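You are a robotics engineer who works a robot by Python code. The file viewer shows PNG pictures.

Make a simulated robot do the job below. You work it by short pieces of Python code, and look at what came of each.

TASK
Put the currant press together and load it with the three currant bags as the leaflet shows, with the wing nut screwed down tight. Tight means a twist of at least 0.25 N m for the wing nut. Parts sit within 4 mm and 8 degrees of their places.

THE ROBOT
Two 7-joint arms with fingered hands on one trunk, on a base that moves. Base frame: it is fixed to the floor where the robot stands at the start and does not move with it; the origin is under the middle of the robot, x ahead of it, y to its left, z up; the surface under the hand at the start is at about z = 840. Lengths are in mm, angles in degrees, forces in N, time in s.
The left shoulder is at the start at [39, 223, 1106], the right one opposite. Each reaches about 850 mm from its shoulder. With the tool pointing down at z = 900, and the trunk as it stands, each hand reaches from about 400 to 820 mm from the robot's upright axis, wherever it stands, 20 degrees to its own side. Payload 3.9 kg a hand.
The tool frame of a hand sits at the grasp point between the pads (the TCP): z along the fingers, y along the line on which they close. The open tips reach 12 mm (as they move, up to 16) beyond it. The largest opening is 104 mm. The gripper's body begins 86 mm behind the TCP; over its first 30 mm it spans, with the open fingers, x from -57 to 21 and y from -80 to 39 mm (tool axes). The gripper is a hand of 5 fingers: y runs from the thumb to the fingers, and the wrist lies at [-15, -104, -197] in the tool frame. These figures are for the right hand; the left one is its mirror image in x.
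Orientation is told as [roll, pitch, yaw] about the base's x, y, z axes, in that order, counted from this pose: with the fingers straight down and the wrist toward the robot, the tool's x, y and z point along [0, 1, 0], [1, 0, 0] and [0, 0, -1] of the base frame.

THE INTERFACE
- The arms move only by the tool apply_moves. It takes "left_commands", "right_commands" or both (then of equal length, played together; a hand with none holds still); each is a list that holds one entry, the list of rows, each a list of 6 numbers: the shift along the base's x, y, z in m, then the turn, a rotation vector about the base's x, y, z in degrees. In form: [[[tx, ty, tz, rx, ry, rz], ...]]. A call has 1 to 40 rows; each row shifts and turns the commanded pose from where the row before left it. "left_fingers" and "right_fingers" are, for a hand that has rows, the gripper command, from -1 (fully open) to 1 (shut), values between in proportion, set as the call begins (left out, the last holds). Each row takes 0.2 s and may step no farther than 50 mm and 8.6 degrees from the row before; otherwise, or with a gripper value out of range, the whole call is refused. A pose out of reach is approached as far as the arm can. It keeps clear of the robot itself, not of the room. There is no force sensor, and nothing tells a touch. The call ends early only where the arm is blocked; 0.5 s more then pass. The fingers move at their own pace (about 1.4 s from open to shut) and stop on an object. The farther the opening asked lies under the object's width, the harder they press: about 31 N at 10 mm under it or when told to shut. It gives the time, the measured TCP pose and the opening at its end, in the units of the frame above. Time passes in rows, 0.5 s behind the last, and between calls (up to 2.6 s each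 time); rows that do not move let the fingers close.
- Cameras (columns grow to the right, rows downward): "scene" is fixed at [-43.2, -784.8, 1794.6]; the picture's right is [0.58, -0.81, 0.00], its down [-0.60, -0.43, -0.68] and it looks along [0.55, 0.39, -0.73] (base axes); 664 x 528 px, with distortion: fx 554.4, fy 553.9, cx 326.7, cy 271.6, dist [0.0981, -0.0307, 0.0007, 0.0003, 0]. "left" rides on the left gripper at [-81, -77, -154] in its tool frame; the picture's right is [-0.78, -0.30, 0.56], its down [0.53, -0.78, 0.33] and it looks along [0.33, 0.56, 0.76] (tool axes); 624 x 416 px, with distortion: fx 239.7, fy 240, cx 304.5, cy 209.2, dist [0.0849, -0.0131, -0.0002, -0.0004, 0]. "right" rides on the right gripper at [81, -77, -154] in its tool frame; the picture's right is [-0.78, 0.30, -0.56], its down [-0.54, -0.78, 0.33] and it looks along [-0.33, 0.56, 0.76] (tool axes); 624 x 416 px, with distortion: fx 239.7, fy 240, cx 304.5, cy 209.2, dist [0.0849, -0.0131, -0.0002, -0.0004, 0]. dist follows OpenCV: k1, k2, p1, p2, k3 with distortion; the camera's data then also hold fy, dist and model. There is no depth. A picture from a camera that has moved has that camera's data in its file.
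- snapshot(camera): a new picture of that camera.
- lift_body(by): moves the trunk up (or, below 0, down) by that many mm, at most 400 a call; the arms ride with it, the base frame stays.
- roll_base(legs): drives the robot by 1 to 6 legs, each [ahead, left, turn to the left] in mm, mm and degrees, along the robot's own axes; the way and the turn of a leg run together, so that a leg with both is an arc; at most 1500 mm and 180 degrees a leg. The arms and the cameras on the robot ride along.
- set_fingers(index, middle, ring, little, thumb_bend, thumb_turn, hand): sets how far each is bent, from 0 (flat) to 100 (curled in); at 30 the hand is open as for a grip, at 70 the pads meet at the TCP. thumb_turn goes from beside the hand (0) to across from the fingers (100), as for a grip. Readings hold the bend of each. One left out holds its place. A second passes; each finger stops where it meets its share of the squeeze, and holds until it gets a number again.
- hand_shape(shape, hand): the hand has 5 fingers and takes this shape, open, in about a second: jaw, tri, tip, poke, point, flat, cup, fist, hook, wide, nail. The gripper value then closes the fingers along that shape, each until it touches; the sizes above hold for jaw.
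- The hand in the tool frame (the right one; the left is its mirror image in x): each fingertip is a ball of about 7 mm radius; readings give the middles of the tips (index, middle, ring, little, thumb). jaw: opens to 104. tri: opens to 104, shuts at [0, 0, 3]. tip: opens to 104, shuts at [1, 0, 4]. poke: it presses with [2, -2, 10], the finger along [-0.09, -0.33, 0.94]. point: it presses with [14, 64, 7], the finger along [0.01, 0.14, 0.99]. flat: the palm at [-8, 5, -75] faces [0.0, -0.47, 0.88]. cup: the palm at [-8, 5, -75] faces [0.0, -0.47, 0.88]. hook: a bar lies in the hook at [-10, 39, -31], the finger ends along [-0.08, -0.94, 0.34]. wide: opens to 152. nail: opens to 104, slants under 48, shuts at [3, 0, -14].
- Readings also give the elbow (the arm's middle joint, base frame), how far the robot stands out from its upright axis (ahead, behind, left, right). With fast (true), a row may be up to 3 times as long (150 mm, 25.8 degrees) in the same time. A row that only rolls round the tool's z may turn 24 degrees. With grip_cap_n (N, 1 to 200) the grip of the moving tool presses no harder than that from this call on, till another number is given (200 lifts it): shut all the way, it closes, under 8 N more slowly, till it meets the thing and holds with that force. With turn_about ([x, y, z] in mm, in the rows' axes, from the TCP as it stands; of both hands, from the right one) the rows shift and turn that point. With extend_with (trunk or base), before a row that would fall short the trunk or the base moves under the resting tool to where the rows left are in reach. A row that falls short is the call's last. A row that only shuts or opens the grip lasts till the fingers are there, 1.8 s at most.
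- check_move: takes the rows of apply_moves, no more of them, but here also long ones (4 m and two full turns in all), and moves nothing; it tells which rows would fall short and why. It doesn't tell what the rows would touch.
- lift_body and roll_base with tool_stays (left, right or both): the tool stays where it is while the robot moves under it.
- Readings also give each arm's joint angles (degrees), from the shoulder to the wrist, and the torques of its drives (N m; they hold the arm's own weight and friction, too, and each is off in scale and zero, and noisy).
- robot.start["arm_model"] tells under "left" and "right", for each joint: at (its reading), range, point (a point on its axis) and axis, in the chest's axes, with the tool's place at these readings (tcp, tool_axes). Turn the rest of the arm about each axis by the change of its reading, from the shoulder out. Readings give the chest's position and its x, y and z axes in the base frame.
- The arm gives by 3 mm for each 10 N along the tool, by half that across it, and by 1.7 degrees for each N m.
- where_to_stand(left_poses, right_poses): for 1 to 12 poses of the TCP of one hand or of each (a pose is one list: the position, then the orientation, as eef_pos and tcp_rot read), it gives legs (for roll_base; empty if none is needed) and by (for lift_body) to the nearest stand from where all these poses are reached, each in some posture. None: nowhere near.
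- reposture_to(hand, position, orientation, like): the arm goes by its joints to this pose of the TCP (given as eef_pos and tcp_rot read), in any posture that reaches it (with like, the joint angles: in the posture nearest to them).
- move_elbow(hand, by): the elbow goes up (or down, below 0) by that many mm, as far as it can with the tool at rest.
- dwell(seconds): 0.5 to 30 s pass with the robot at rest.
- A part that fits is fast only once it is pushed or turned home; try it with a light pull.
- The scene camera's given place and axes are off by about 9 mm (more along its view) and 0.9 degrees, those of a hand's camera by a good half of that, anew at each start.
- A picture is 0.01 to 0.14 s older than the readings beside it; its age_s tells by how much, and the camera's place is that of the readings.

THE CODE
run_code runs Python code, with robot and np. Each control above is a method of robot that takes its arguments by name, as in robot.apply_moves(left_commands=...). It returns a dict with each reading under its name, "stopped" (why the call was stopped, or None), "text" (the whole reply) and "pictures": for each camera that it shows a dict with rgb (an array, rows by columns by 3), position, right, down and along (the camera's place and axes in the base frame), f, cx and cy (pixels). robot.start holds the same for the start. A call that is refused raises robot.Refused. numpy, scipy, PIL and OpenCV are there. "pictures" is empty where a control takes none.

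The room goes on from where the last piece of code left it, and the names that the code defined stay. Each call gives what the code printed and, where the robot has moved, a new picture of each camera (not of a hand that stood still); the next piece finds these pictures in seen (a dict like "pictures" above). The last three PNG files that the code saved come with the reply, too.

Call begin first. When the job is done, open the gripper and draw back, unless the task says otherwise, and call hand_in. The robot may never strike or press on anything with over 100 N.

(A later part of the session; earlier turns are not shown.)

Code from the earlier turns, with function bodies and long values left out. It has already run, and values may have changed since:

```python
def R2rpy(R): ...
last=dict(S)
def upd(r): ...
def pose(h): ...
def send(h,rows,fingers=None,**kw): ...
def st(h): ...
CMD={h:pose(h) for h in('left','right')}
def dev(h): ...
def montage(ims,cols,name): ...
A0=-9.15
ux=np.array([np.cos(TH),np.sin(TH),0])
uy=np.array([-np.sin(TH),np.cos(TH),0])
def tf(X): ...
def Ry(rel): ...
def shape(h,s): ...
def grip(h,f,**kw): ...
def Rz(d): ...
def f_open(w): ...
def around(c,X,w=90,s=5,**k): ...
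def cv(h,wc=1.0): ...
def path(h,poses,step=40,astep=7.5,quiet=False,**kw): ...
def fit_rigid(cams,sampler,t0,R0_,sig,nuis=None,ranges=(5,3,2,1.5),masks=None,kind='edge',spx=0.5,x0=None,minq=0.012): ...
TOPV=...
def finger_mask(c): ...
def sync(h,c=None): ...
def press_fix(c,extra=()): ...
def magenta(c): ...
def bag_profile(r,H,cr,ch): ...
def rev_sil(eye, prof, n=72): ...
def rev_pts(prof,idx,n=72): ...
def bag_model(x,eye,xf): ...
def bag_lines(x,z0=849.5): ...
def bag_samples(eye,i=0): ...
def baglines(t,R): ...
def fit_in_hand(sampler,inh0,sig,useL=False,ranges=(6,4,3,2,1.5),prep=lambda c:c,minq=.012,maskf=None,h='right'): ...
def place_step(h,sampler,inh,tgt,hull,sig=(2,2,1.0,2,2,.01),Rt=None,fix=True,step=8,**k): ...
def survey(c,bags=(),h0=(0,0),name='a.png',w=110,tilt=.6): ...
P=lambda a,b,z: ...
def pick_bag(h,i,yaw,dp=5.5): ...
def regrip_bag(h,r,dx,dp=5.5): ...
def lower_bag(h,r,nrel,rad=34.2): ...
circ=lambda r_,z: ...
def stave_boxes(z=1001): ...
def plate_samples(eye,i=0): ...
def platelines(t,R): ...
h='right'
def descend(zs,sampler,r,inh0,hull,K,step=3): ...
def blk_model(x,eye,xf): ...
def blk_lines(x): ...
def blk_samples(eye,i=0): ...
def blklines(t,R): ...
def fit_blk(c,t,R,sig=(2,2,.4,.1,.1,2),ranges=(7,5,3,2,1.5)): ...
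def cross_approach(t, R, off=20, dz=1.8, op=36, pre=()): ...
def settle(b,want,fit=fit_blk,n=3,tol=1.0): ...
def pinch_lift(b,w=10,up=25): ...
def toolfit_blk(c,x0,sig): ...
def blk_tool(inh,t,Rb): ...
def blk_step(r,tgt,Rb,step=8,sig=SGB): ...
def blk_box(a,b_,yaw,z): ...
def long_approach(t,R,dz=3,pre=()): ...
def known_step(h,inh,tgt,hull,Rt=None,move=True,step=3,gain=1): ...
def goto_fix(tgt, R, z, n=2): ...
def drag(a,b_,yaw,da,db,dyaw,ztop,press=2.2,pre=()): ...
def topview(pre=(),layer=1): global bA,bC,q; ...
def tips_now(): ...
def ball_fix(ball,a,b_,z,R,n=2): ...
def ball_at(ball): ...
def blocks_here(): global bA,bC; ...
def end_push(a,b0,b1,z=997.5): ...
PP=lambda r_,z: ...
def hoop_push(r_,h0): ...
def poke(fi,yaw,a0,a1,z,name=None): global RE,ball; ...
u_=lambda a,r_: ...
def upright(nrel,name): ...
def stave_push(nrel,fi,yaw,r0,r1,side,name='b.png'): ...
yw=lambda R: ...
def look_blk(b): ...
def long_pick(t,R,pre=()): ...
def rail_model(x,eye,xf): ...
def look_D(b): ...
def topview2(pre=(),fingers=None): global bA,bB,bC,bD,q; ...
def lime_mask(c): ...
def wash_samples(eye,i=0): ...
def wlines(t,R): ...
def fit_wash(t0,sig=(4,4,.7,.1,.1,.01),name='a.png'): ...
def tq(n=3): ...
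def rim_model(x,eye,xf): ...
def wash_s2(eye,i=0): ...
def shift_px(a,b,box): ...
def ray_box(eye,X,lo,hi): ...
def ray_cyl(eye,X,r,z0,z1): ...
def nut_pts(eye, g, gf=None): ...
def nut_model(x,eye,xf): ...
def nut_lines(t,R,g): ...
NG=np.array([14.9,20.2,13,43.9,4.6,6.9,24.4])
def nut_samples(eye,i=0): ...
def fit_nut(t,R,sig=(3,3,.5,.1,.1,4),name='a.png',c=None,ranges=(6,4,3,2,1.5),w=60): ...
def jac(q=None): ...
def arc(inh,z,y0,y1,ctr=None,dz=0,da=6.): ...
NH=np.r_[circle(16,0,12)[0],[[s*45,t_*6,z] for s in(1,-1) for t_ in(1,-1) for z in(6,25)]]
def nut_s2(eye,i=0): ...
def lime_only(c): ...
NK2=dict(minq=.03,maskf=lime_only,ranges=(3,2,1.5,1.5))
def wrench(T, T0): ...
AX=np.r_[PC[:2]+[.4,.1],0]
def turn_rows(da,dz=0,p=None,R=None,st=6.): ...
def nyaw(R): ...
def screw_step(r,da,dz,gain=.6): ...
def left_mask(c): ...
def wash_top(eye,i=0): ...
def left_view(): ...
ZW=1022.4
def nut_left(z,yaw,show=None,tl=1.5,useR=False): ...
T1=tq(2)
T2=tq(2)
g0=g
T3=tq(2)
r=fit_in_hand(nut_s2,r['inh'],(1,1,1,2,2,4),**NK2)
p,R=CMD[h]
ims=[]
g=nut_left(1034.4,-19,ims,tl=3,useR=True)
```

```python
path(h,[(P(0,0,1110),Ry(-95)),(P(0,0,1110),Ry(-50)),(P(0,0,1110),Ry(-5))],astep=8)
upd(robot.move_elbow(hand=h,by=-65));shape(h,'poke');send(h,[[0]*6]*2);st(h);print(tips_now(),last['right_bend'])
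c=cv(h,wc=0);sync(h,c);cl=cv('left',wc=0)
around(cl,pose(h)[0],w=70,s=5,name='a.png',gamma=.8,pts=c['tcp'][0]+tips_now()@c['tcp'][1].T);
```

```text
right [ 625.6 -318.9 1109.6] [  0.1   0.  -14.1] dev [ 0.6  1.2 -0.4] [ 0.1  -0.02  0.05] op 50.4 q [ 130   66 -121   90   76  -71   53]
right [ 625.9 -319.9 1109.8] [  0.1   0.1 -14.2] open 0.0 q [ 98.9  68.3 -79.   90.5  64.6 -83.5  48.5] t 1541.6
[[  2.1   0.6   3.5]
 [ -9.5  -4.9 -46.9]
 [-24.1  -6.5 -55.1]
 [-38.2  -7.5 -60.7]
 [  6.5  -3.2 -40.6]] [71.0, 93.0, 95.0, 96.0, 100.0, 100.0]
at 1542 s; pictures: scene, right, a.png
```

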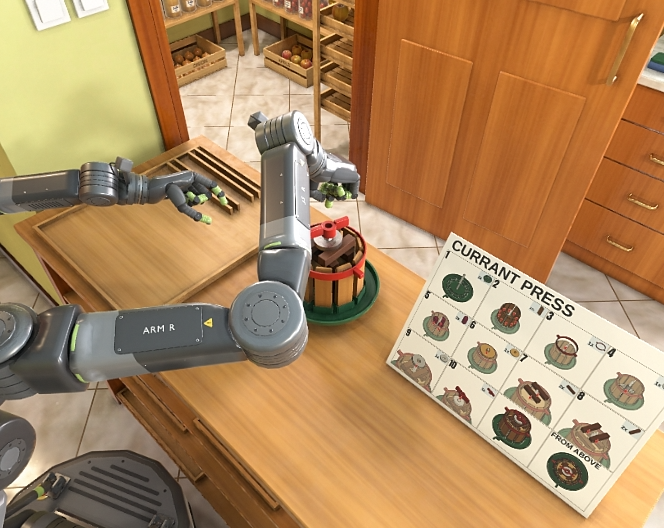

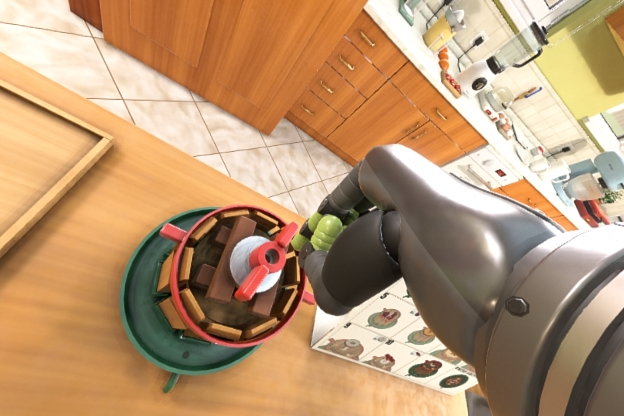

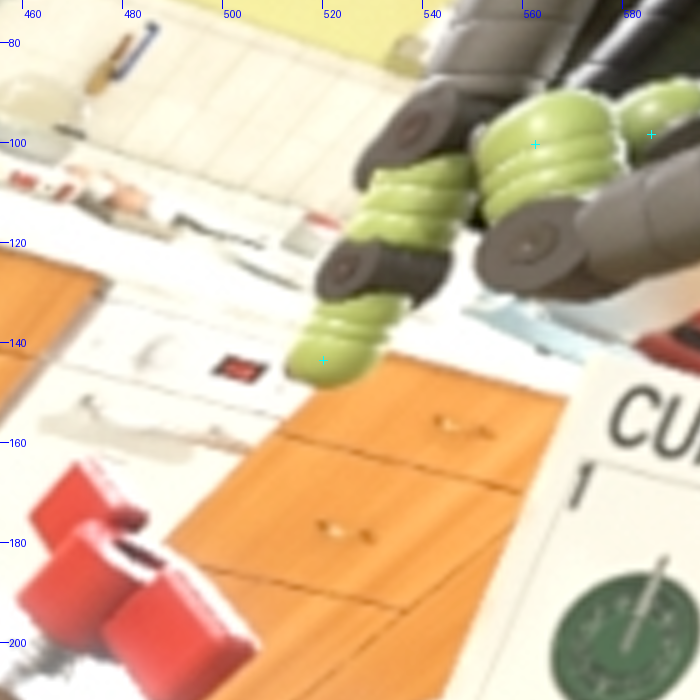

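```python
RK=Ry(-5);BALL=np.array([2.1,.6,3.5]);RC=33.
def ballp(a,z,r=RC): return AX+(ux*np.cos(np.radians(a))+uy*np.sin(np.radians(a)))*r+[0,0,z]-RK@BALL,RK
def crank(a0,a1,z0,z1,st=11.):
    n=max(1,int(np.ceil(abs(a1-a0)/st)));path(h,[ballp(a0+(a1-a0)*k/n,z0+(z1-z0)*k/n) for k in range(1,n+1)],quiet=True)
def nut_meas(gap,yaw,ims=None):
    cl=left_view();q=dict(cl);q['position']=cl['position']-cl['woff'];c=cv(h,wc=0)
    cams=[q,c];masks=[left_mask(cl),finger_mask(c)]
    best=None
    for dy in (0,-7,7):
        g=fit_rigid(cams,nut_s2,AX+[0,0,ZW+gap],Rz(A0+yaw+dy),(.3,.3,1.5,.5,.5,6),nuis=[.1,1.0],masks=masks,ranges=(4,3,2,1.5),minq=.05)
        if best is None or g['n']*g['inl']>best['n']*best['inl']: best=g
    g=best;g['yaw']=yaw+(nyaw(g['R'])-yaw+90)%180-90;g['gap']=g['t'][2]-ZW;g['cams']=cams
    b=tf(c['tcp'][0]+c['tcp'][1]@tips_now()[0]-AX)
    print('  gap',round(g['gap'],2),'yaw',round(g['yaw'],1),g['n'],round(g['inl'],2),'woff',cl['woff'],'ball ang',round(np.degrees(np.arctan2(b[1],b[0])),1),'r',round(np.hypot(*b[:2]),1),'z',round(b[2]-g['t'][2],1),'tip',tips_now()[0],'dev',dev(h)[0])
    if ims is not None:
        for c_ in cams: ims.append(around(c_,P(0,0,1040),w=50,s=3,lines=nut_lines(g['t'],g['R'],NG),gamma=.8,grid=0))
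    return g
th=-19.;gap=12.2;a=th+48
path(h,[ballp(a,1080),ballp(a,ZW+gap+17.5)],step=10,quiet=True);send(h,[[0]*6]);ims=[];g=nut_meas(gap,th,ims)
for i in range(3):
    a1=th-(45 if i==0 else 70)+21;crank(a,a1,ZW+gap+17.5,ZW+gap+17.3);a=a1
    g=nut_meas(gap-.5,a-21,ims);th=g['yaw'];gap=g['gap']
    if abs(a-th-21)>12: print('lag');break
montage(ims,4,'a.png')
```

```text
gap 11.64 yaw -19.2 166 0.64 woff [-0.5   1.27 -0.06] ball ang 27.4 r 32.4 z 18.3 tip [2.1 0.6 3.5] dev [ 0.36 -0.62 -0.7 ]
  gap 12.62 yaw -62.4 159 0.77 woff [-0.4   1.3  -0.15] ball ang -43.1 r 34.8 z 16.7 tip [2.1 0.6 3.5] dev [ 1.15 -1.45 -1.4 ]
  gap 11.45 yaw -127.6 229 0.77 woff [-0.54  1.5   0.09] ball ang -110.7 r 33.7 z 20.7 tip [2.1 0.6 3.5] dev [-0.34 -1.09  2.18]
  gap 10.34 yaw -196.2 199 0.73 woff [-0.35  1.04 -0.19] ball ang -178.7 r 35.7 z 21.7 tip [ 3.1 -2.5  1.7] dev [ 0.63 -0.32  0.75]
at 1550 s; pictures: scene, right, a.png
```

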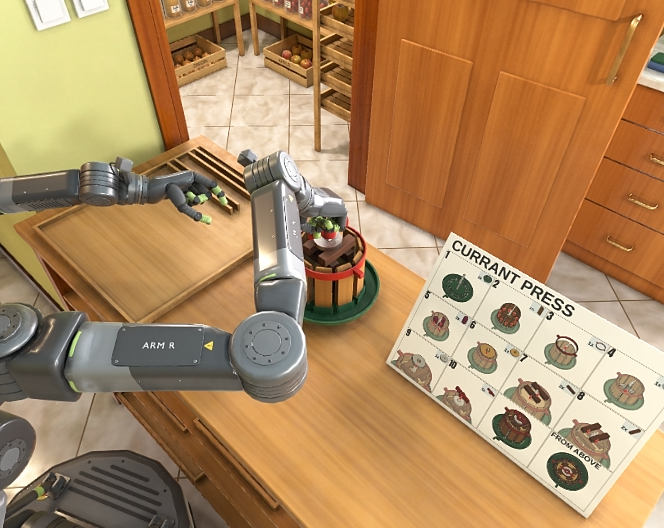

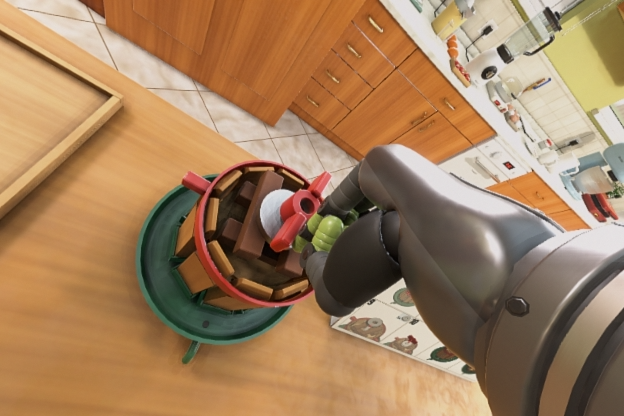

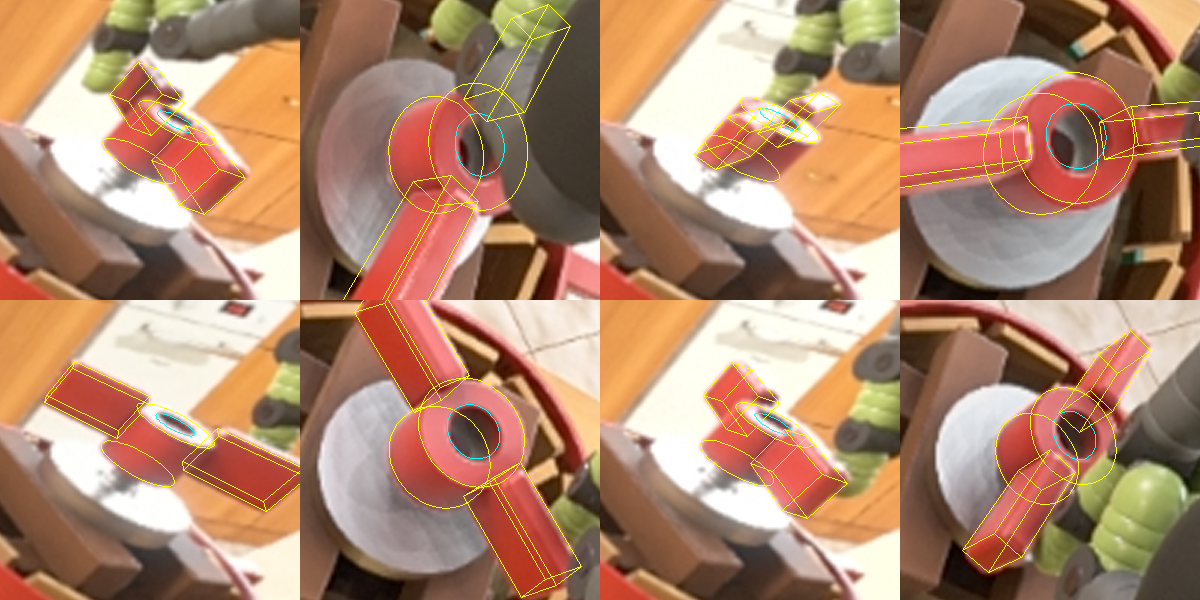

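```python
RC=31.
def ballp(a,z,r=None): return AX+(ux*np.cos(np.radians(a))+uy*np.sin(np.radians(a)))*(r or RC)+[0,0,z]-RK@BALL,RK
LOG=[(-19.2,11.9),(th,gap)];ims=[];zc=ZW+gap+17
for i in range(6):
    a1=a-90;z1=ZW+gap-.8+15;crank(a,a1,zc,z1);a=a1;zc=z1
    g=nut_meas(gap-.8,a-19,ims);th=g['yaw'];gap=g['gap'];LOG.append((th,gap));print('      ',last['right_joint torques'])
    if abs(a-th-20)>10 or gap<3: print('stop');break
montage(ims,4,'a.png');print(np.polyfit(*np.array(LOG).T,1)*[360,1])
```

```text
gap 9.23 yaw -309.6 125 0.66 woff [-0.11  1.   -0.18] ball ang 81.2 r 27.8 z 15.6 tip [0.9 5.5 4.2] dev [ 1.59 -1.75  0.36]
       [9.03, -0.87, 10.45, -0.22, -0.63, 0.52, 0.08]
stop
[ 3.3  12.09]
at 1552 s; pictures: scene, right, a.png
```

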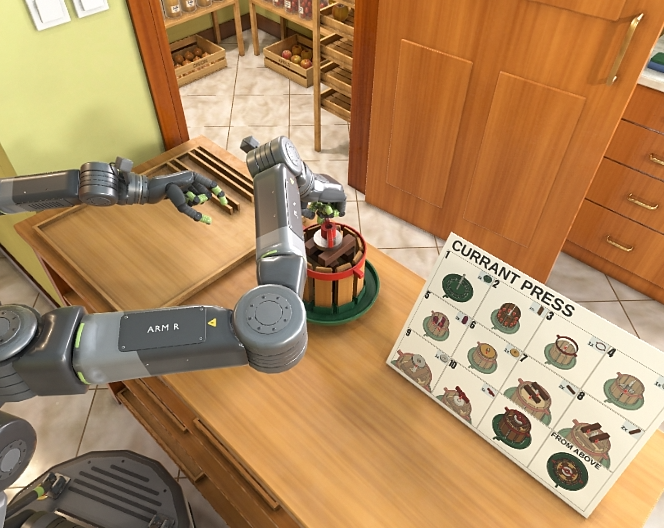

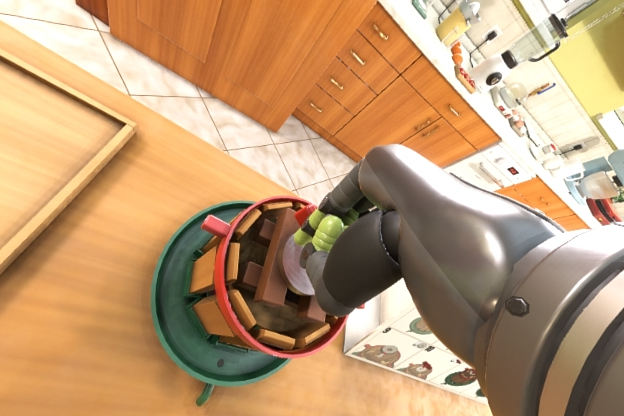

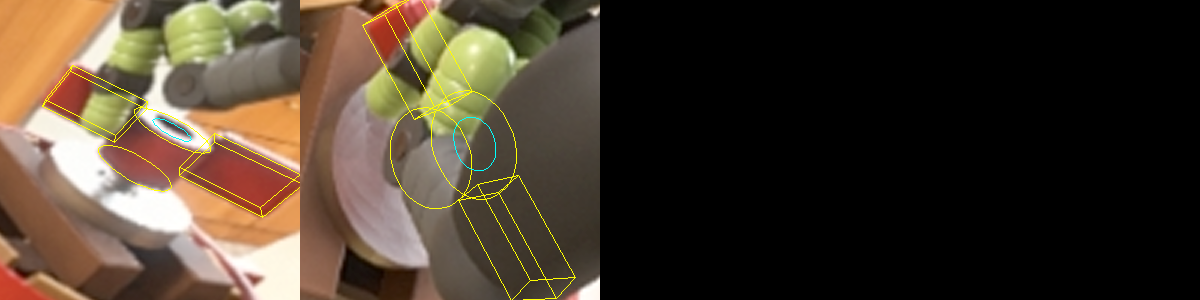

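```python
RC=32.
def lead(a): return 20+9*max(0,np.sin(np.radians(a)))
ims=[]
for i in range(8):
    a1=a-90;z1=ZW+gap-.8+16.5;crank(a,a1,zc,z1);a=a1;zc=z1
    g=nut_meas(gap-.8,a-lead(a),ims);th=g['yaw'];LOG.append((th,g['gap']));gap=np.polyval(np.polyfit(*np.array(LOG).T,1),th);print('      ',round(a-th),round(gap,2),last['right_joint torques'])
    if not 9<a-th<42 or gap<3: print('stop');break
montage(ims,4,'a.png');print(np.polyfit(*np.array(LOG).T,1)*[360,1])
```

```text
gap 8.85 yaw -379.7 180 0.71 woff [-0.18  1.12 -0.11] ball ang -0.7 r 33.7 z 17.6 tip [1.5 1.2 3.1] dev [ 0.86 -2.6   1.07]
       23 8.75 [8.9, -0.25, 9.79, -0.55, -0.69, 0.42, 0.08]
  gap 8.13 yaw -464.9 195 0.74 woff [-0.72  0.76 -0.61] ball ang -84.0 r 33.9 z 17.4 tip [1.7 2.7 3.1] dev [-0.89 -1.17  1.25]
       18 8.07 [7.76, -0.2, 10.22, 0.07, -0.47, 0.64, 0.04]
  gap 7.25 yaw -556.0 175 0.77 woff [-0.28  0.22 -0.96] ball ang -176.6 r 33.9 z 19.1 tip [ 3.3 -1.3  2.3] dev [ 0.43 -1.22  0.73]
       19 7.28 [6.91, -1.2, 10.19, 0.78, -0.34, 0.77, 0.06]
  gap 6.53 yaw -655.3 128 0.7 woff [-0.48  1.1  -0.36] ball ang 93.1 r 30.9 z 18.0 tip [2.2 1.  2.2] dev [-0.21 -0.95 -0.18]
       29 6.47 [7.95, -0.06, 9.74, 0.08, -0.79, 0.85, 0.11]
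  gap 6.16 yaw -739.3 172 0.69 woff [-0.54  0.5  -0.68] ball ang 0.7 r 32.8 z 18.0 tip [2.2 1.  2.2] dev [ 0.26 -1.7   0.83]
       23 5.92 [9.18, 0.28, 9.92, -0.13, -0.79, 0.37, 0.06]
  gap 5.15 yaw -828.1 201 0.73 woff [-1.45  1.79  0.02] ball ang -88.7 r 32.1 z 17.9 tip [ 2.7 -0.9  2.7] dev [ 0.01 -1.27  0.68]
       21 5.18 [8.01, -0.34, 9.99, 0.33, -0.31, 0.25, -0.06]
  gap 4.49 yaw -915.1 178 0.71 woff [-0.75  0.67 -0.62] ball ang -173.4 r 31.8 z 16.4 tip [1.8 0.5 3.6] dev [ 0.03 -1.52 -0.58]
       18 4.48 [7.66, -0.33, 9.86, -0.2, -0.38, 0.89, 0.03]
  gap 3.46 yaw -1015.6 122 0.69 woff [-0.64  1.43  0.05] ball ang 95.4 r 31.1 z 17.3 tip [ 2.3 -0.7  2.5] dev [-0.61 -0.95 -0.68]
       29 3.6 [8.51, 0.28, 9.58, 0.1, -0.71, 0.8, 0.2]
[ 2.96 11.96]
at 1570 s; pictures: scene, right, a.png
```

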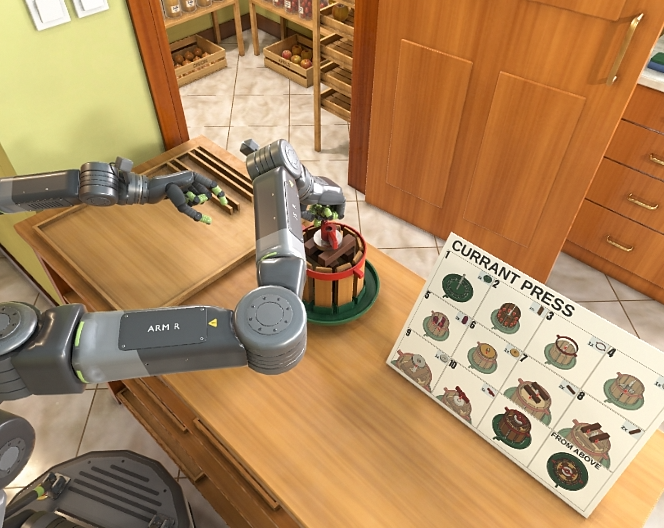

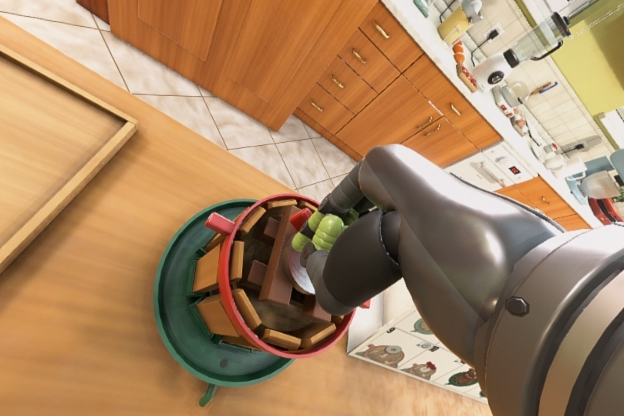

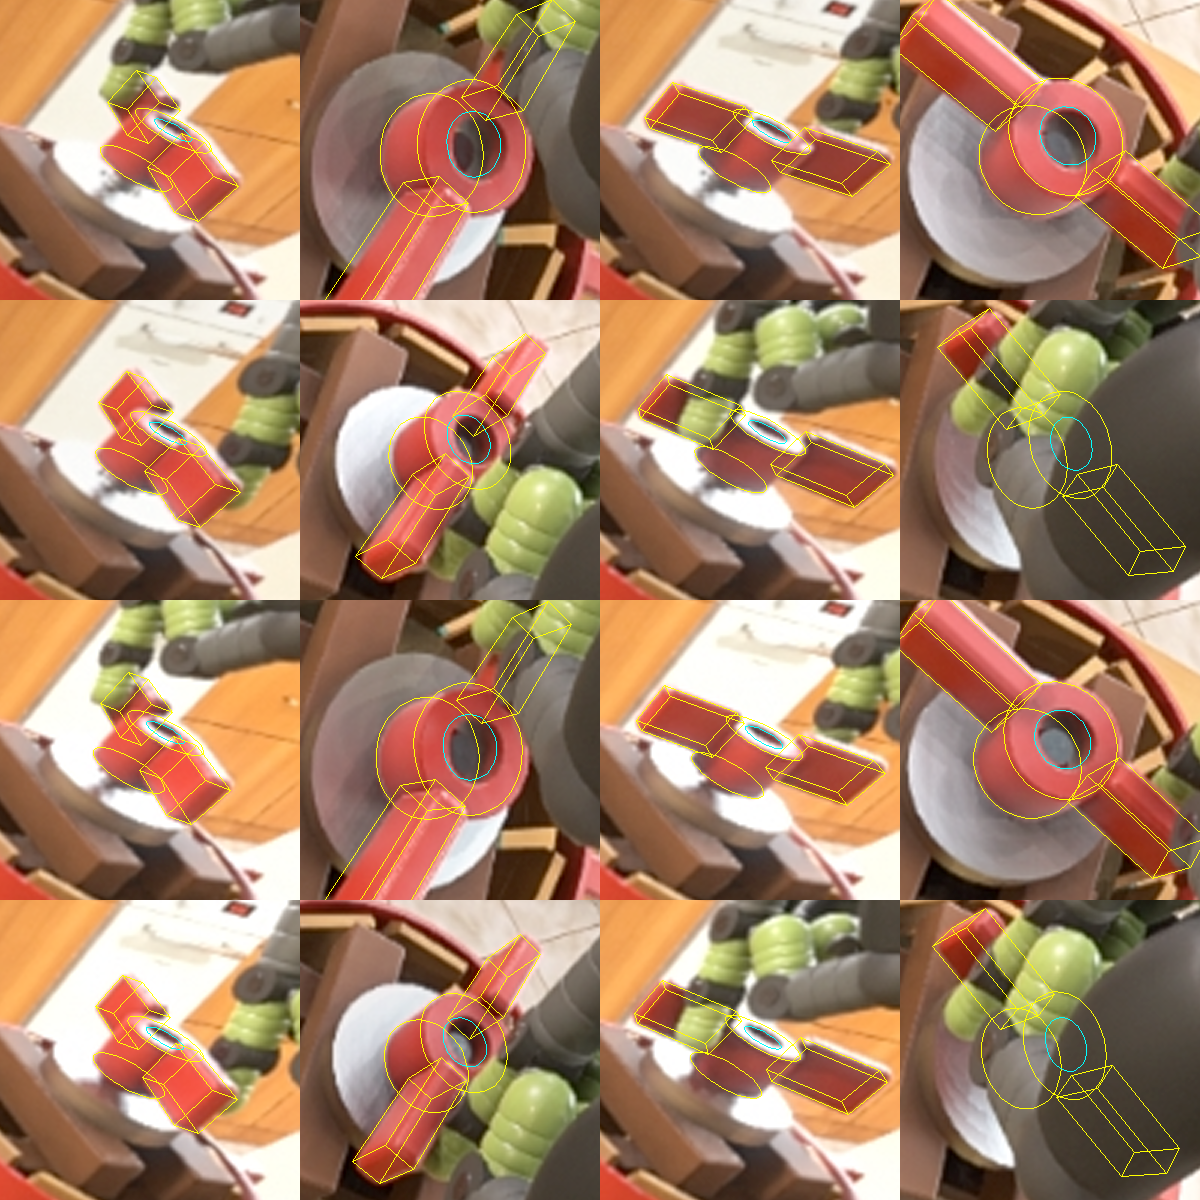

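```python
ims=[]
def expect(a): return np.interp((a+180)%360-180,[-180,-90,0,45,92,135,180],[18.5,19.5,23,27,29,24,18.5])
for i in range(14):
    da=40 if gap>2.4 else 20
    a1=a-da;z1=ZW+max(gap,0)+16.3;crank(a,a1,zc,z1);a=a1;zc=z1
    g=nut_meas(gap-.2,a-expect(a),ims);th=g['yaw'];LOG.append((th,g['gap']));gap=np.mean([g_-3/360*(t_-th) for t_,g_ in LOG]);print('      ',round(a-th),round(expect(a)),round(gap,2),last['right_joint torques'])
    if a-th<expect(a)-6 or gap<1.0: print('stop');break
montage(ims[-8:],4,'a.png')
```

```text
gap 3.6 yaw -1051.1 145 0.7 woff [-0.05  0.31 -0.14] ball ang 53.0 r 32.7 z 15.9 tip [2.9 0.  2.9] dev [ 0.47 -0.74 -0.5 ]
       25 27 3.28 [9.19, 0.73, 10.21, 0.54, -0.78, 0.65, 0.05]
  gap 3.15 yaw -1090.3 171 0.67 woff [-0.1   0.46 -0.33] ball ang 8.6 r 36.5 z 15.8 tip [1.4 4.2 3.7] dev [ 0.88 -1.38 -0.68]
       24 24 2.97 [9.34, 0.96, 10.05, 0.02, -0.66, 0.5, -0.03]
  gap 4.03 yaw -1127.2 138 0.82 woff [-0.45  0.75  0.08] ball ang -28.7 r 33.6 z 13.6 tip [ 1.8 -0.3  3.8] dev [ 2.03 -2.01 -1.17]
       21 22 2.76 [8.46, 0.93, 9.71, 1.04, -0.56, 0.56, -0.09]
  gap 1.66 yaw -1173.3 166 0.66 woff [-0.72  0.86  0.27] ball ang -72.1 r 31.3 z 19.0 tip [ 2.9 -3.4  1.5] dev [-0.08 -0.99 -0.16]
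       27 20 2.33 [7.86, 0.9, 10.12, 0.51, -0.32, 0.51, 0.1]
  gap 1.96 yaw -1193.6 196 0.73 woff [-0.76  1.47  0.6 ] ball ang -95.0 r 30.8 z 20.3 tip [ 3.4 -4.9  0.6] dev [ 1.21 -1.07  0.87]
       27 20 2.15 [7.45, 0.55, 10.33, 0.61, -0.32, 0.44, -0.02]
  gap 2.31 yaw -1211.5 202 0.77 woff [-0.51  0.82 -0.01] ball ang -112.0 r 31.9 z 18.2 tip [ 3.1 -3.9  1. ] dev [ 2.   -0.99 -1.05]
       25 19 2.02 [7.61, 1.01, 10.54, 0.81, -0.36, 0.54, 0.04]
  gap 2.06 yaw -1227.5 215 0.74 woff [-0.86  1.25  0.25] ball ang -131.2 r 34.1 z 16.6 tip [ 2.8 -4.2  2.1] dev [ 1.92 -1.58 -1.42]
       21 19 1.89 [6.9, -0.39, 9.97, -0.23, -0.23, 0.63, 0.03]
  gap 2.01 yaw -1245.8 217 0.76 woff [-0.3   0.59  0.06] ball ang -146.9 r 31.6 z 16.1 tip [ 2.5 -0.1  2.3] dev [ 0.97 -0.67  0.01]
       19 19 1.75 [7.62, 0.24, 10.37, 1.04, -0.25, 0.73, 0.15]
  gap 1.48 yaw -1265.3 197 0.78 woff [-0.06  0.26 -0.33] ball ang -162.5 r 31.0 z 15.1 tip [1.4 1.4 4. ] dev [ 1.31 -1.24 -0.65]
       19 19 1.59 [6.63, 0.06, 10.11, 0.92, -0.4, 0.86, 0.13]
  gap 1.62 yaw -1282.5 148 0.61 woff [ 2.39 -1.5   0.68] ball ang 179.5 r 31.7 z 16.4 tip [1.4 1.4 4. ] dev [-1.01 -2.3   0.71]
       16 19 1.45 [6.41, -1.73, 9.23, 1.39, 0.09, 1.81, 0.16]
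  gap -0.08 yaw -1301.3 106 0.78 woff [ 0.19  1.36 -0.04] ball ang 161.9 r 30.4 z 18.0 tip [2.4 0.3 2.7] dev [-0.44 -4.81 -1.05]
       15 22 1.23 [7.1, -3.76, 10.35, 3.14, 0.35, 2.76, 0.42]
stop
at 1582 s; pictures: scene, right, a.png
```

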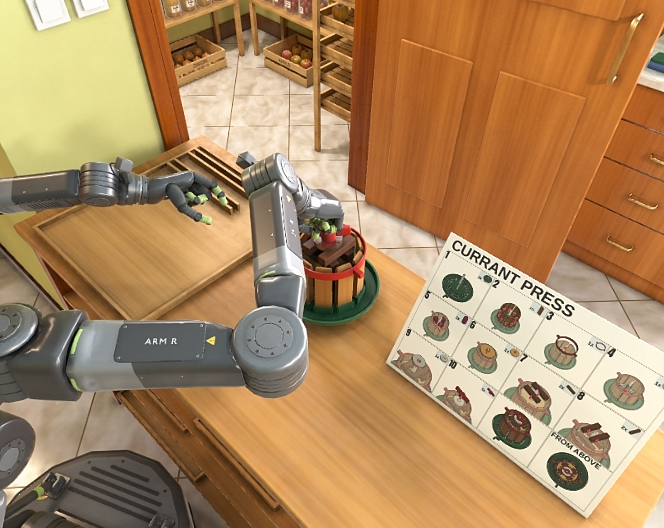

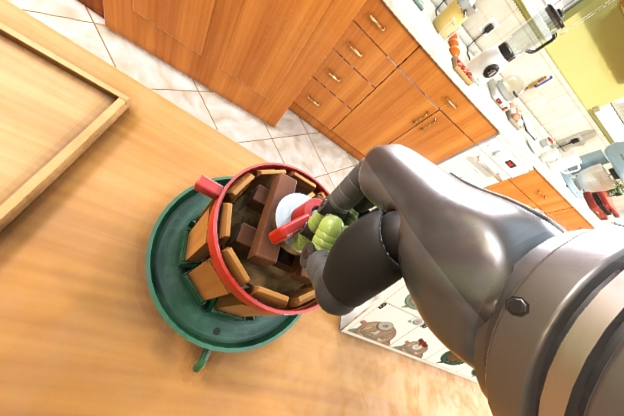

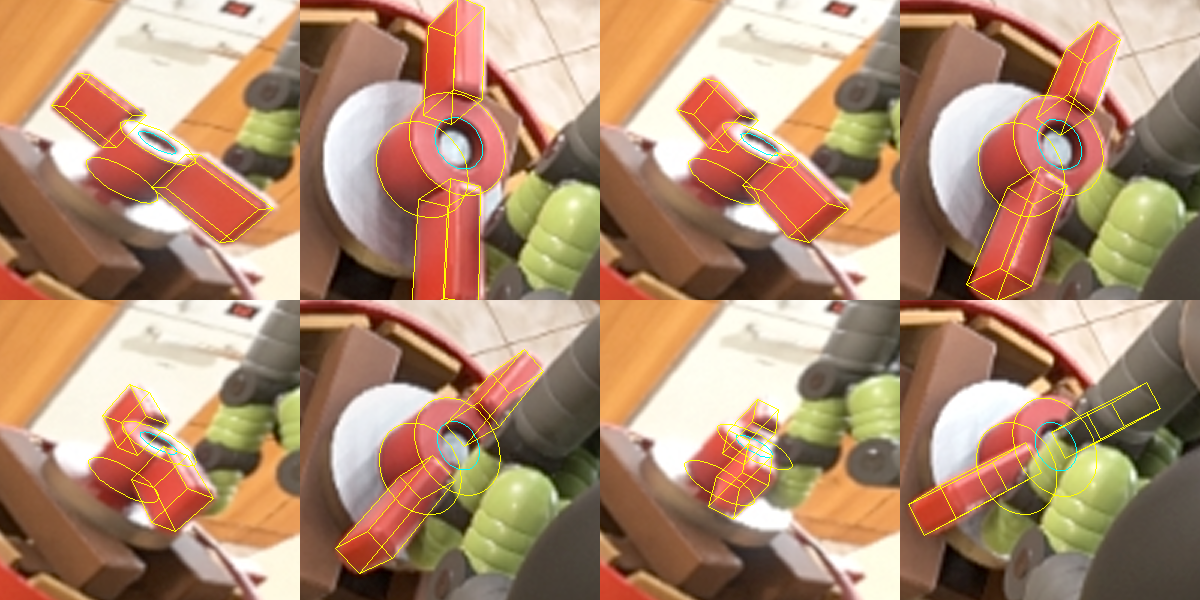

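```python
T1=tq(3);g1=nut_meas(1,th)
crank(a,a+22,zc,zc,st=6);T0_=tq(3);w=wrench(T1,T0_);print(T1,T0_,'force',tf(w[:3]),'M',w[3:])
path(h,[ballp(a+22,1085)],step=10,quiet=True);path(h,[TOPV],step=25);send(h,[[0]*6]*2)
c=cv(h,wc=0);q,hh,_=survey(c,name='a.png',w=85)
ims=[];g=nut_meas(1.0,th,ims);montage(ims,2,'b.png')
```

```text
gap -0.02 yaw -1303.5 117 0.69 woff [-0.22  1.41 -0.49] ball ang 160.9 r 32.2 z 18.1 tip [ 2.  -1.2  3. ] dev [-0.94 -3.01 -0.15]
[ 7.58 -3.71 10.29  2.74  0.33  2.78  0.35] [ 7.73  0.33  9.93 -0.06 -0.53  0.58  0.05] force [-2.3  -8.45  2.9 ] M [-0.2   0.57 -0.25]
right [ 669.  -364.8 1108.8] [10.3 15.1  5.2] dev [ 0.34 -0.45 -1.04] [0.28 0.13 0.12] op 0.0 q [ 98  54 -70  43  83 -88   2]
  press [ 0.29 -0.03 -0.03 -0.   -0.    0.  ] [4, 0] 1.0
hoop [ -0.08  -1.57 989.47] tilt [-1.25 -0.36] yaw -93.7 192 0.64
  gap 2.99 yaw -1303.6 143 0.74 woff [-0.24  1.09  0.26] ball ang -34.4 r 61.2 z 80.8 tip [2.7 1.  2.9] dev [ 1.44 -0.75 -1.34]
at 1589 s; pictures: scene, right, a.png, b.png
```

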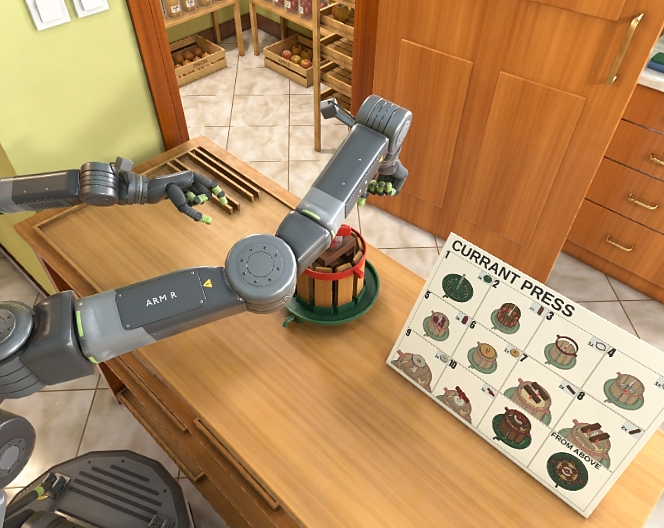

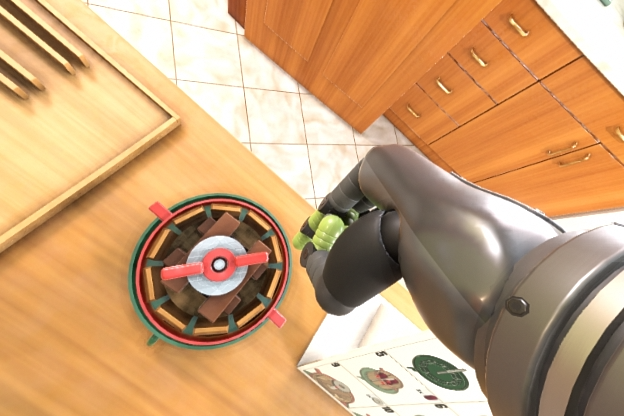

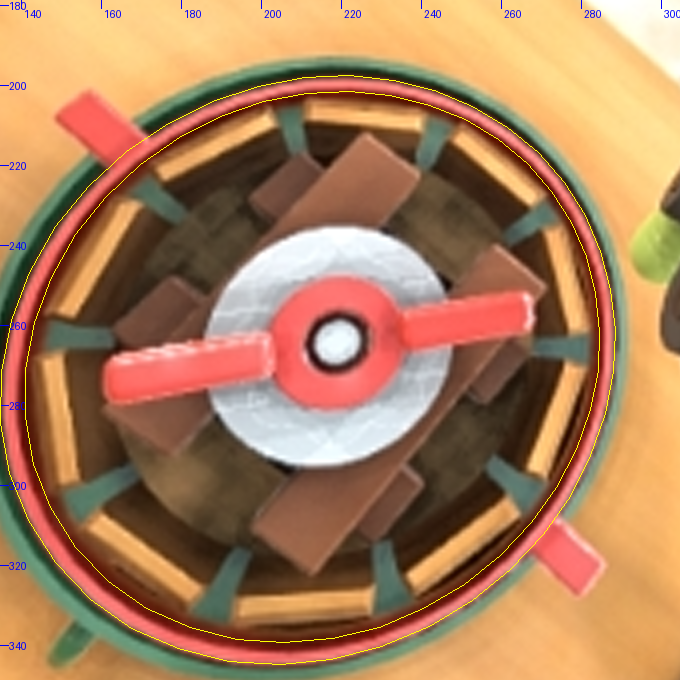

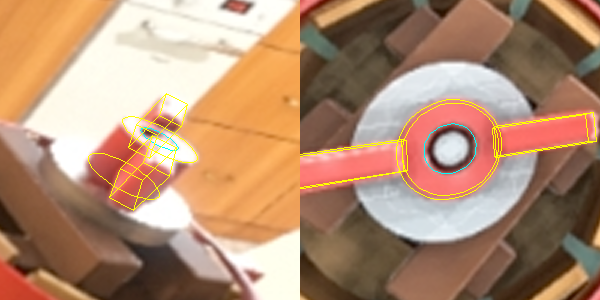

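```python
th=-43.6
path(h,[(P(0,0,1100),Ry(-5))],step=25,quiet=True);shape(h,'tip');grip(h,f_open(54));send(h,[[0]*6]);tp=tips_now();MID=(tp[0]+tp[4])/2
def tw(psi,z=ZW+15.5): R=Ry(psi);return AX+[0,0,z]-R@MID,R
c=cv(h,wc=0);sync(h,c)
path(h,[tw(-5,1062)],step=12,quiet=True);send(h,[[0]*6]*2);c=cv(h,wc=0);print(tf(c['tcp'][0]+c['tcp'][1]@MID-AX))
path(h,[tw(-5)],step=5);send(h,[[0]*6])
def nut_yaw(th,ims=None):
    c=cv(h,wc=0);off=press_fix(c,[AX+[0,0,ZW]+NH@Rz(A0+th).T])['x'][:3]
    g=fit_rigid([c],nut_s2,AX+[0,0,ZW+.8],Rz(A0+th),(1,1,.5,.3,.3,5),masks=[lime_only(c)],ranges=(4,3,2,1.5),minq=.04);g['c']=c
    g['yaw']=th+(nyaw(g['R'])-th+90)%180-90;g['psi']=R2rpy(c['tcp'][1])[2]-A0
    if ims is not None: ims.append(around(c,P(0,0,1035),w=65,s=3,lines=nut_lines(g['t'],g['R'],NG),gamma=.8,grid=0))
    return g
ims=[];TB=[]
for psi in (-10,-15,-19):
    path(h,[tw(psi)],astep=2.5,quiet=True);T=tq(3);TB.append(T);g=nut_yaw(th,ims);th=g['yaw'];print(psi,'hand',round(g['psi'],1),'nut',round(th,1),g['n'],round(g['inl'],2),T,tips_now()[[0,4]].ravel())
montage(ims,3,'a.png')
```

```text
right opening 51.6 bend [49.0, 93.0, 95.0, 96.0, 50.0, 100.0] tips [[0.0, 32.8, 3.8], [-9.5, -4.9, -46.9], [-24.1, -6.5, -55.1], [-37.7, -8.1, -61.2], [-0.4, -34.1, 3.2]]
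[  -0.3     1.38 1061.86]
right [ 624.6 -317.6 1041. ] [  0.2   0.  -14.2] dev [-1.12  1.96 -0.35] [ 0.19 -0.05 -0.05] op 52.3 q [ 89  70 -79  94  61 -76  53]
  press [-1.1  -0.36 -0.34  0.03  0.01 -0.  ] [23, 43] 1.0 hoop off [-0.23 -2.71 -1.  ]
-10 hand -9.7 nut -44.2 90 0.64 [ 8.25  0.16 10.03  0.32 -0.53  0.59  0.03] [ -0.6  33.7   3.7  -0.4 -34.1   3.2]
  press [-1.14 -0.83 -0.49  0.03 -0.   -0.  ] [23, 45] 0.97 hoop off [-0.26 -2.66 -1.2 ]
-15 hand -14.8 nut -42.7 96 0.81 [ 8.7  -0.41 10.1  -0.15 -0.63  0.54  0.05] [ -0.6  33.7   3.7  -0.4 -34.1   3.2]
  press [ 0.82 -0.35 -0.45  0.03 -0.01 -0.  ] [27, 45] 0.96 hoop off [-0.31 -2.55 -1.07]
-19 hand -18.7 nut -42.9 100 0.8 [ 8.8  -0.48 10.06  0.39 -0.61  0.42 -0.02] [ -0.6  33.7   3.7  -0.4 -34.1   3.2]
at 1602 s; pictures: scene, right, a.png
```

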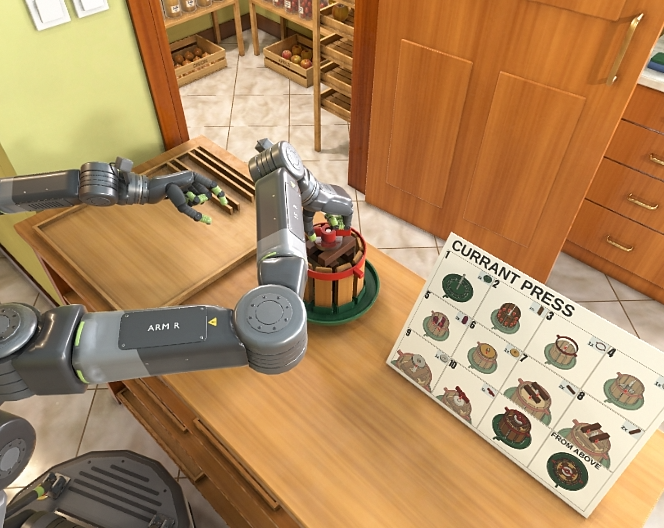

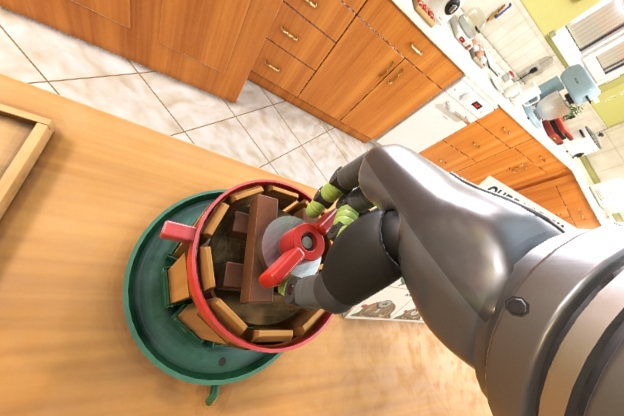

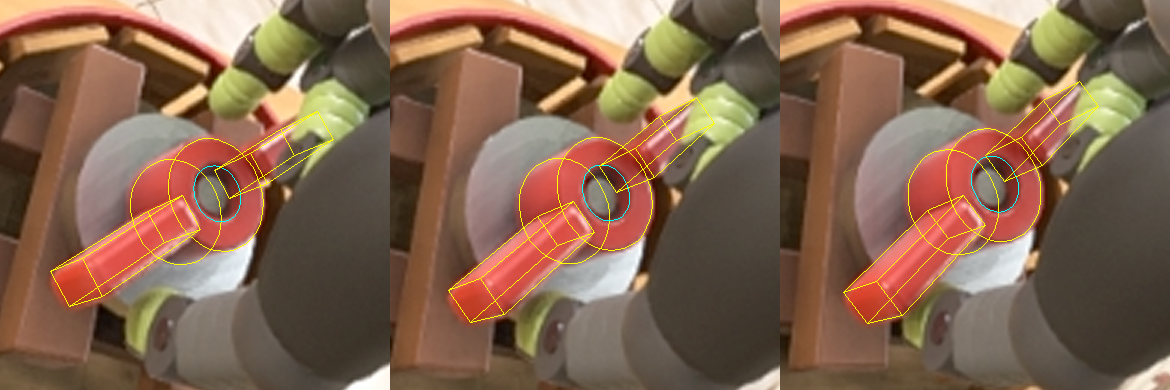

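```python
TB0=np.mean(TB,0);ims=[];TL=[]
def wrench2(T,T0):
    J=jac()[0];sg=np.array([.5,.6,.5,.45,.06,.08,.05]);pr=np.array([10,10,10,.1,.1,2.0])
    A_=np.r_[J/sg[:,None],np.diag(1/pr)];return np.linalg.lstsq(A_,np.r_[-(np.array(T)-T0)/sg,np.zeros(6)],rcond=None)[0]
psi=-19
for i in range(7):
    psi-=4;path(h,[tw(psi)],astep=2,quiet=True);T=tq(3);g=nut_yaw(th,ims);th=g['yaw'];w=wrench2(T,TB0);TL.append((psi,th,T))
    print(psi,'hand',round(g['psi'],1),'nut',round(th,1),'diff',round(g['psi']-th,1),round(g['inl'],2),'dT',T-TB0,'w',w,tips_now()[[0,4]].ravel())
    if w[5]>.5 or np.hypot(w[0],w[1])>9 or g['psi']-th<8: break
montage(ims[-6:],3,'a.png')
```

```text
press [-0.15  0.34 -0.47  0.02 -0.01 -0.  ] [25, 46] 1.0 hoop off [-0.48 -2.14 -0.75]
-23 hand -22.4 nut -43.1 diff 20.6 0.8 dT [ 0.4  -0.56  0.03 -0.12 -0.02  0.07  0.04] w [-0.26 -0.38 -0.41  0.01 -0.01  0.04] [ -0.6  33.7   3.7   0.2 -34.9   2.4]
  press [-0.7   0.23 -0.99  0.02 -0.01 -0.  ] [32, 46] 0.99 hoop off [-0.46 -2.34 -1.27]
-27 hand -26.6 nut -43.9 diff 17.4 0.83 dT [ 0.2   0.16 -0.47 -0.46 -0.15 -0.45  0.2 ] w [ 0.7   0.75 -0.28  0.04 -0.01  0.33] [  0.9  32.2   3.9  -1.8 -32.2   3.4]
  press [-0.24  0.18 -0.39  0.03 -0.02 -0.  ] [29, 45] 0.99 hoop off [-0.5  -2.43 -0.68]
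-31 hand -30.2 nut -45.0 diff 14.8 0.83 dT [ 0.49  1.04 -0.96 -0.53 -0.14 -0.89  0.2 ] w [ 2.5   1.67 -0.89  0.04 -0.    0.41] [  0.9  32.2   3.9  -3.8 -34.3   2.1]
  press [-0.47  0.24 -0.87  0.03 -0.02  0.  ] [27, 46] 0.95 hoop off [-0.57 -2.49 -1.29]
-35 hand -34.1 nut -48.6 diff 14.5 0.84 dT [ 0.18  0.64 -1.58 -0.95 -0.1  -1.18  0.21] w [ 3.12  2.07 -0.3   0.08 -0.02  0.49] [  0.9  32.2   3.9  -3.8 -34.3   2.1]
  press [-0.59  0.4  -0.45  0.04 -0.01 -0.  ] [30, 47] 0.99 hoop off [-0.37 -2.6  -0.99]
-39 hand -38.0 nut -52.1 diff 14.1 0.83 dT [ 0.28  0.35 -1.73 -0.97 -0.15 -1.21  0.25] w [ 3.05  2.   -0.44  0.1  -0.02  0.54] [  0.9  32.2   3.9  -3.8 -34.3   2.1]
at 1611 s; pictures: scene, right, a.png
```

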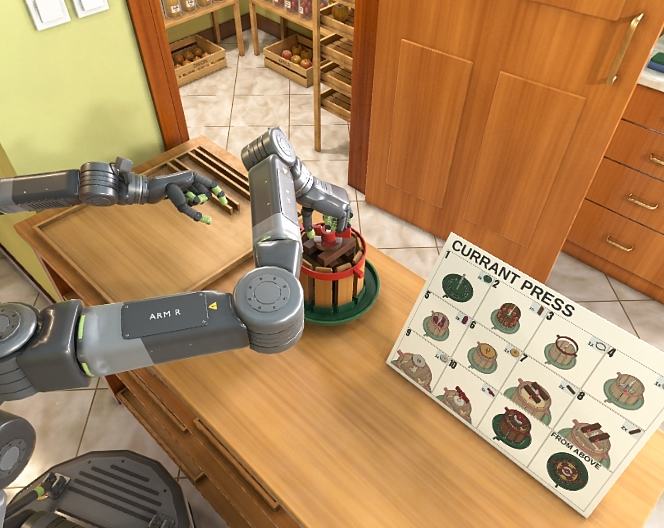

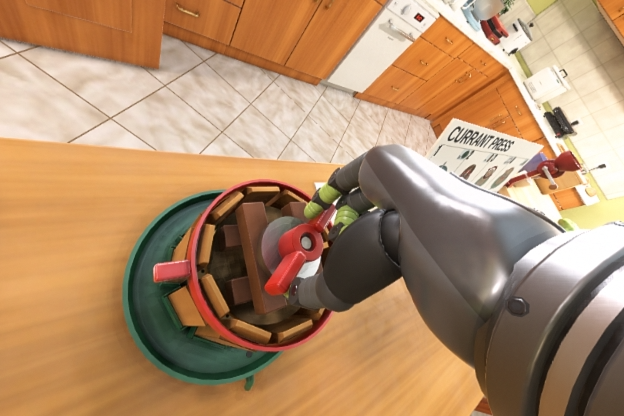

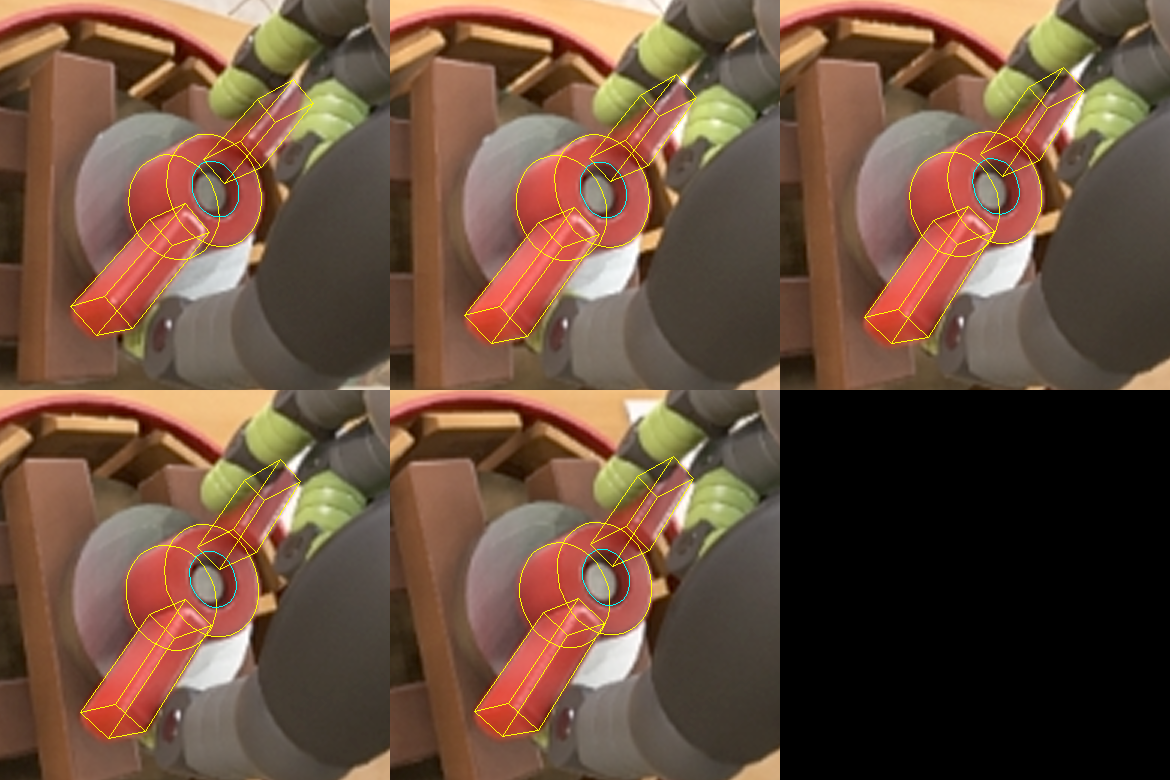

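```python
T1=tq(6)
path(h,[tw(psi+13)],astep=3,quiet=True);path(h,[tw(psi+10)],astep=2,quiet=True);T0a=tq(6);g=nut_yaw(th);print('nut',g['yaw'],g['psi']);th=g['yaw']
path(h,[tw(psi+10,ZW+50)],step=8,quiet=True);path(h,[tw(psi,ZW+50)],astep=2,quiet=True);T0b=tq(6)
print(T1,T0a,T0b,sep='\n');print(wrench2(T1,T0a),wrench2(T1,T0b),sep='\n');print(jac()[0])
path(h,[(P(0,0,1100),Ry(-5))],step=25,quiet=True);path(h,[TOPV],step=25);send(h,[[0]*6]*2)
c=cv(h,wc=0);q,hh,_=survey(c,name='a.png',w=85)
```

```text
press [ 0.66 -0.03 -0.41  0.02 -0.02 -0.  ] [35, 47] 0.98 hoop off [-0.53 -2.33 -0.87]
nut -51.862448395393265 -28.548063616133803
[ 8.55  0.45  8.26 -0.63 -0.68 -0.66  0.23]
[ 9.03 -0.26  9.71  0.42 -0.68  0.28  0.04]
[ 9.65 -0.67  9.17  0.07 -0.67  0.16  0.04]
[ 2.24  1.63  1.11  0.04 -0.02  0.43]
[ 1.73  1.67  1.56  0.03 -0.    0.39]
[[ 0.11  0.03  0.51  0.25 -0.97 -0.  ]
 [-0.11 -0.55 -0.02  0.06  0.02 -1.  ]
 [ 0.09  0.1   0.33  0.69 -0.72  0.03]
 [-0.1   0.28  0.02 -0.18 -0.13  0.98]
 [-0.12  0.16 -0.1   0.72  0.66  0.22]
 [ 0.17  0.13  0.03  0.44 -0.67  0.6 ]
 [ 0.03  0.01  0.01  0.41 -0.45 -0.8 ]]
right [ 666.7 -363.5 1109.7] [10.5 15.1  5.2] dev [-1.96  0.85 -0.14] [0.47 0.14 0.07] op 54.0 q [ 99  54 -72  44  85 -87   3]
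  press [-0.28  0.27  0.05  0.    0.   -0.  ] [3, 0] 1.0
hoop [ -0.24  -1.9  989.44] tilt [-1.29 -0.46] yaw -93.9 194 0.7
at 1625 s; pictures: scene, right, a.png
```

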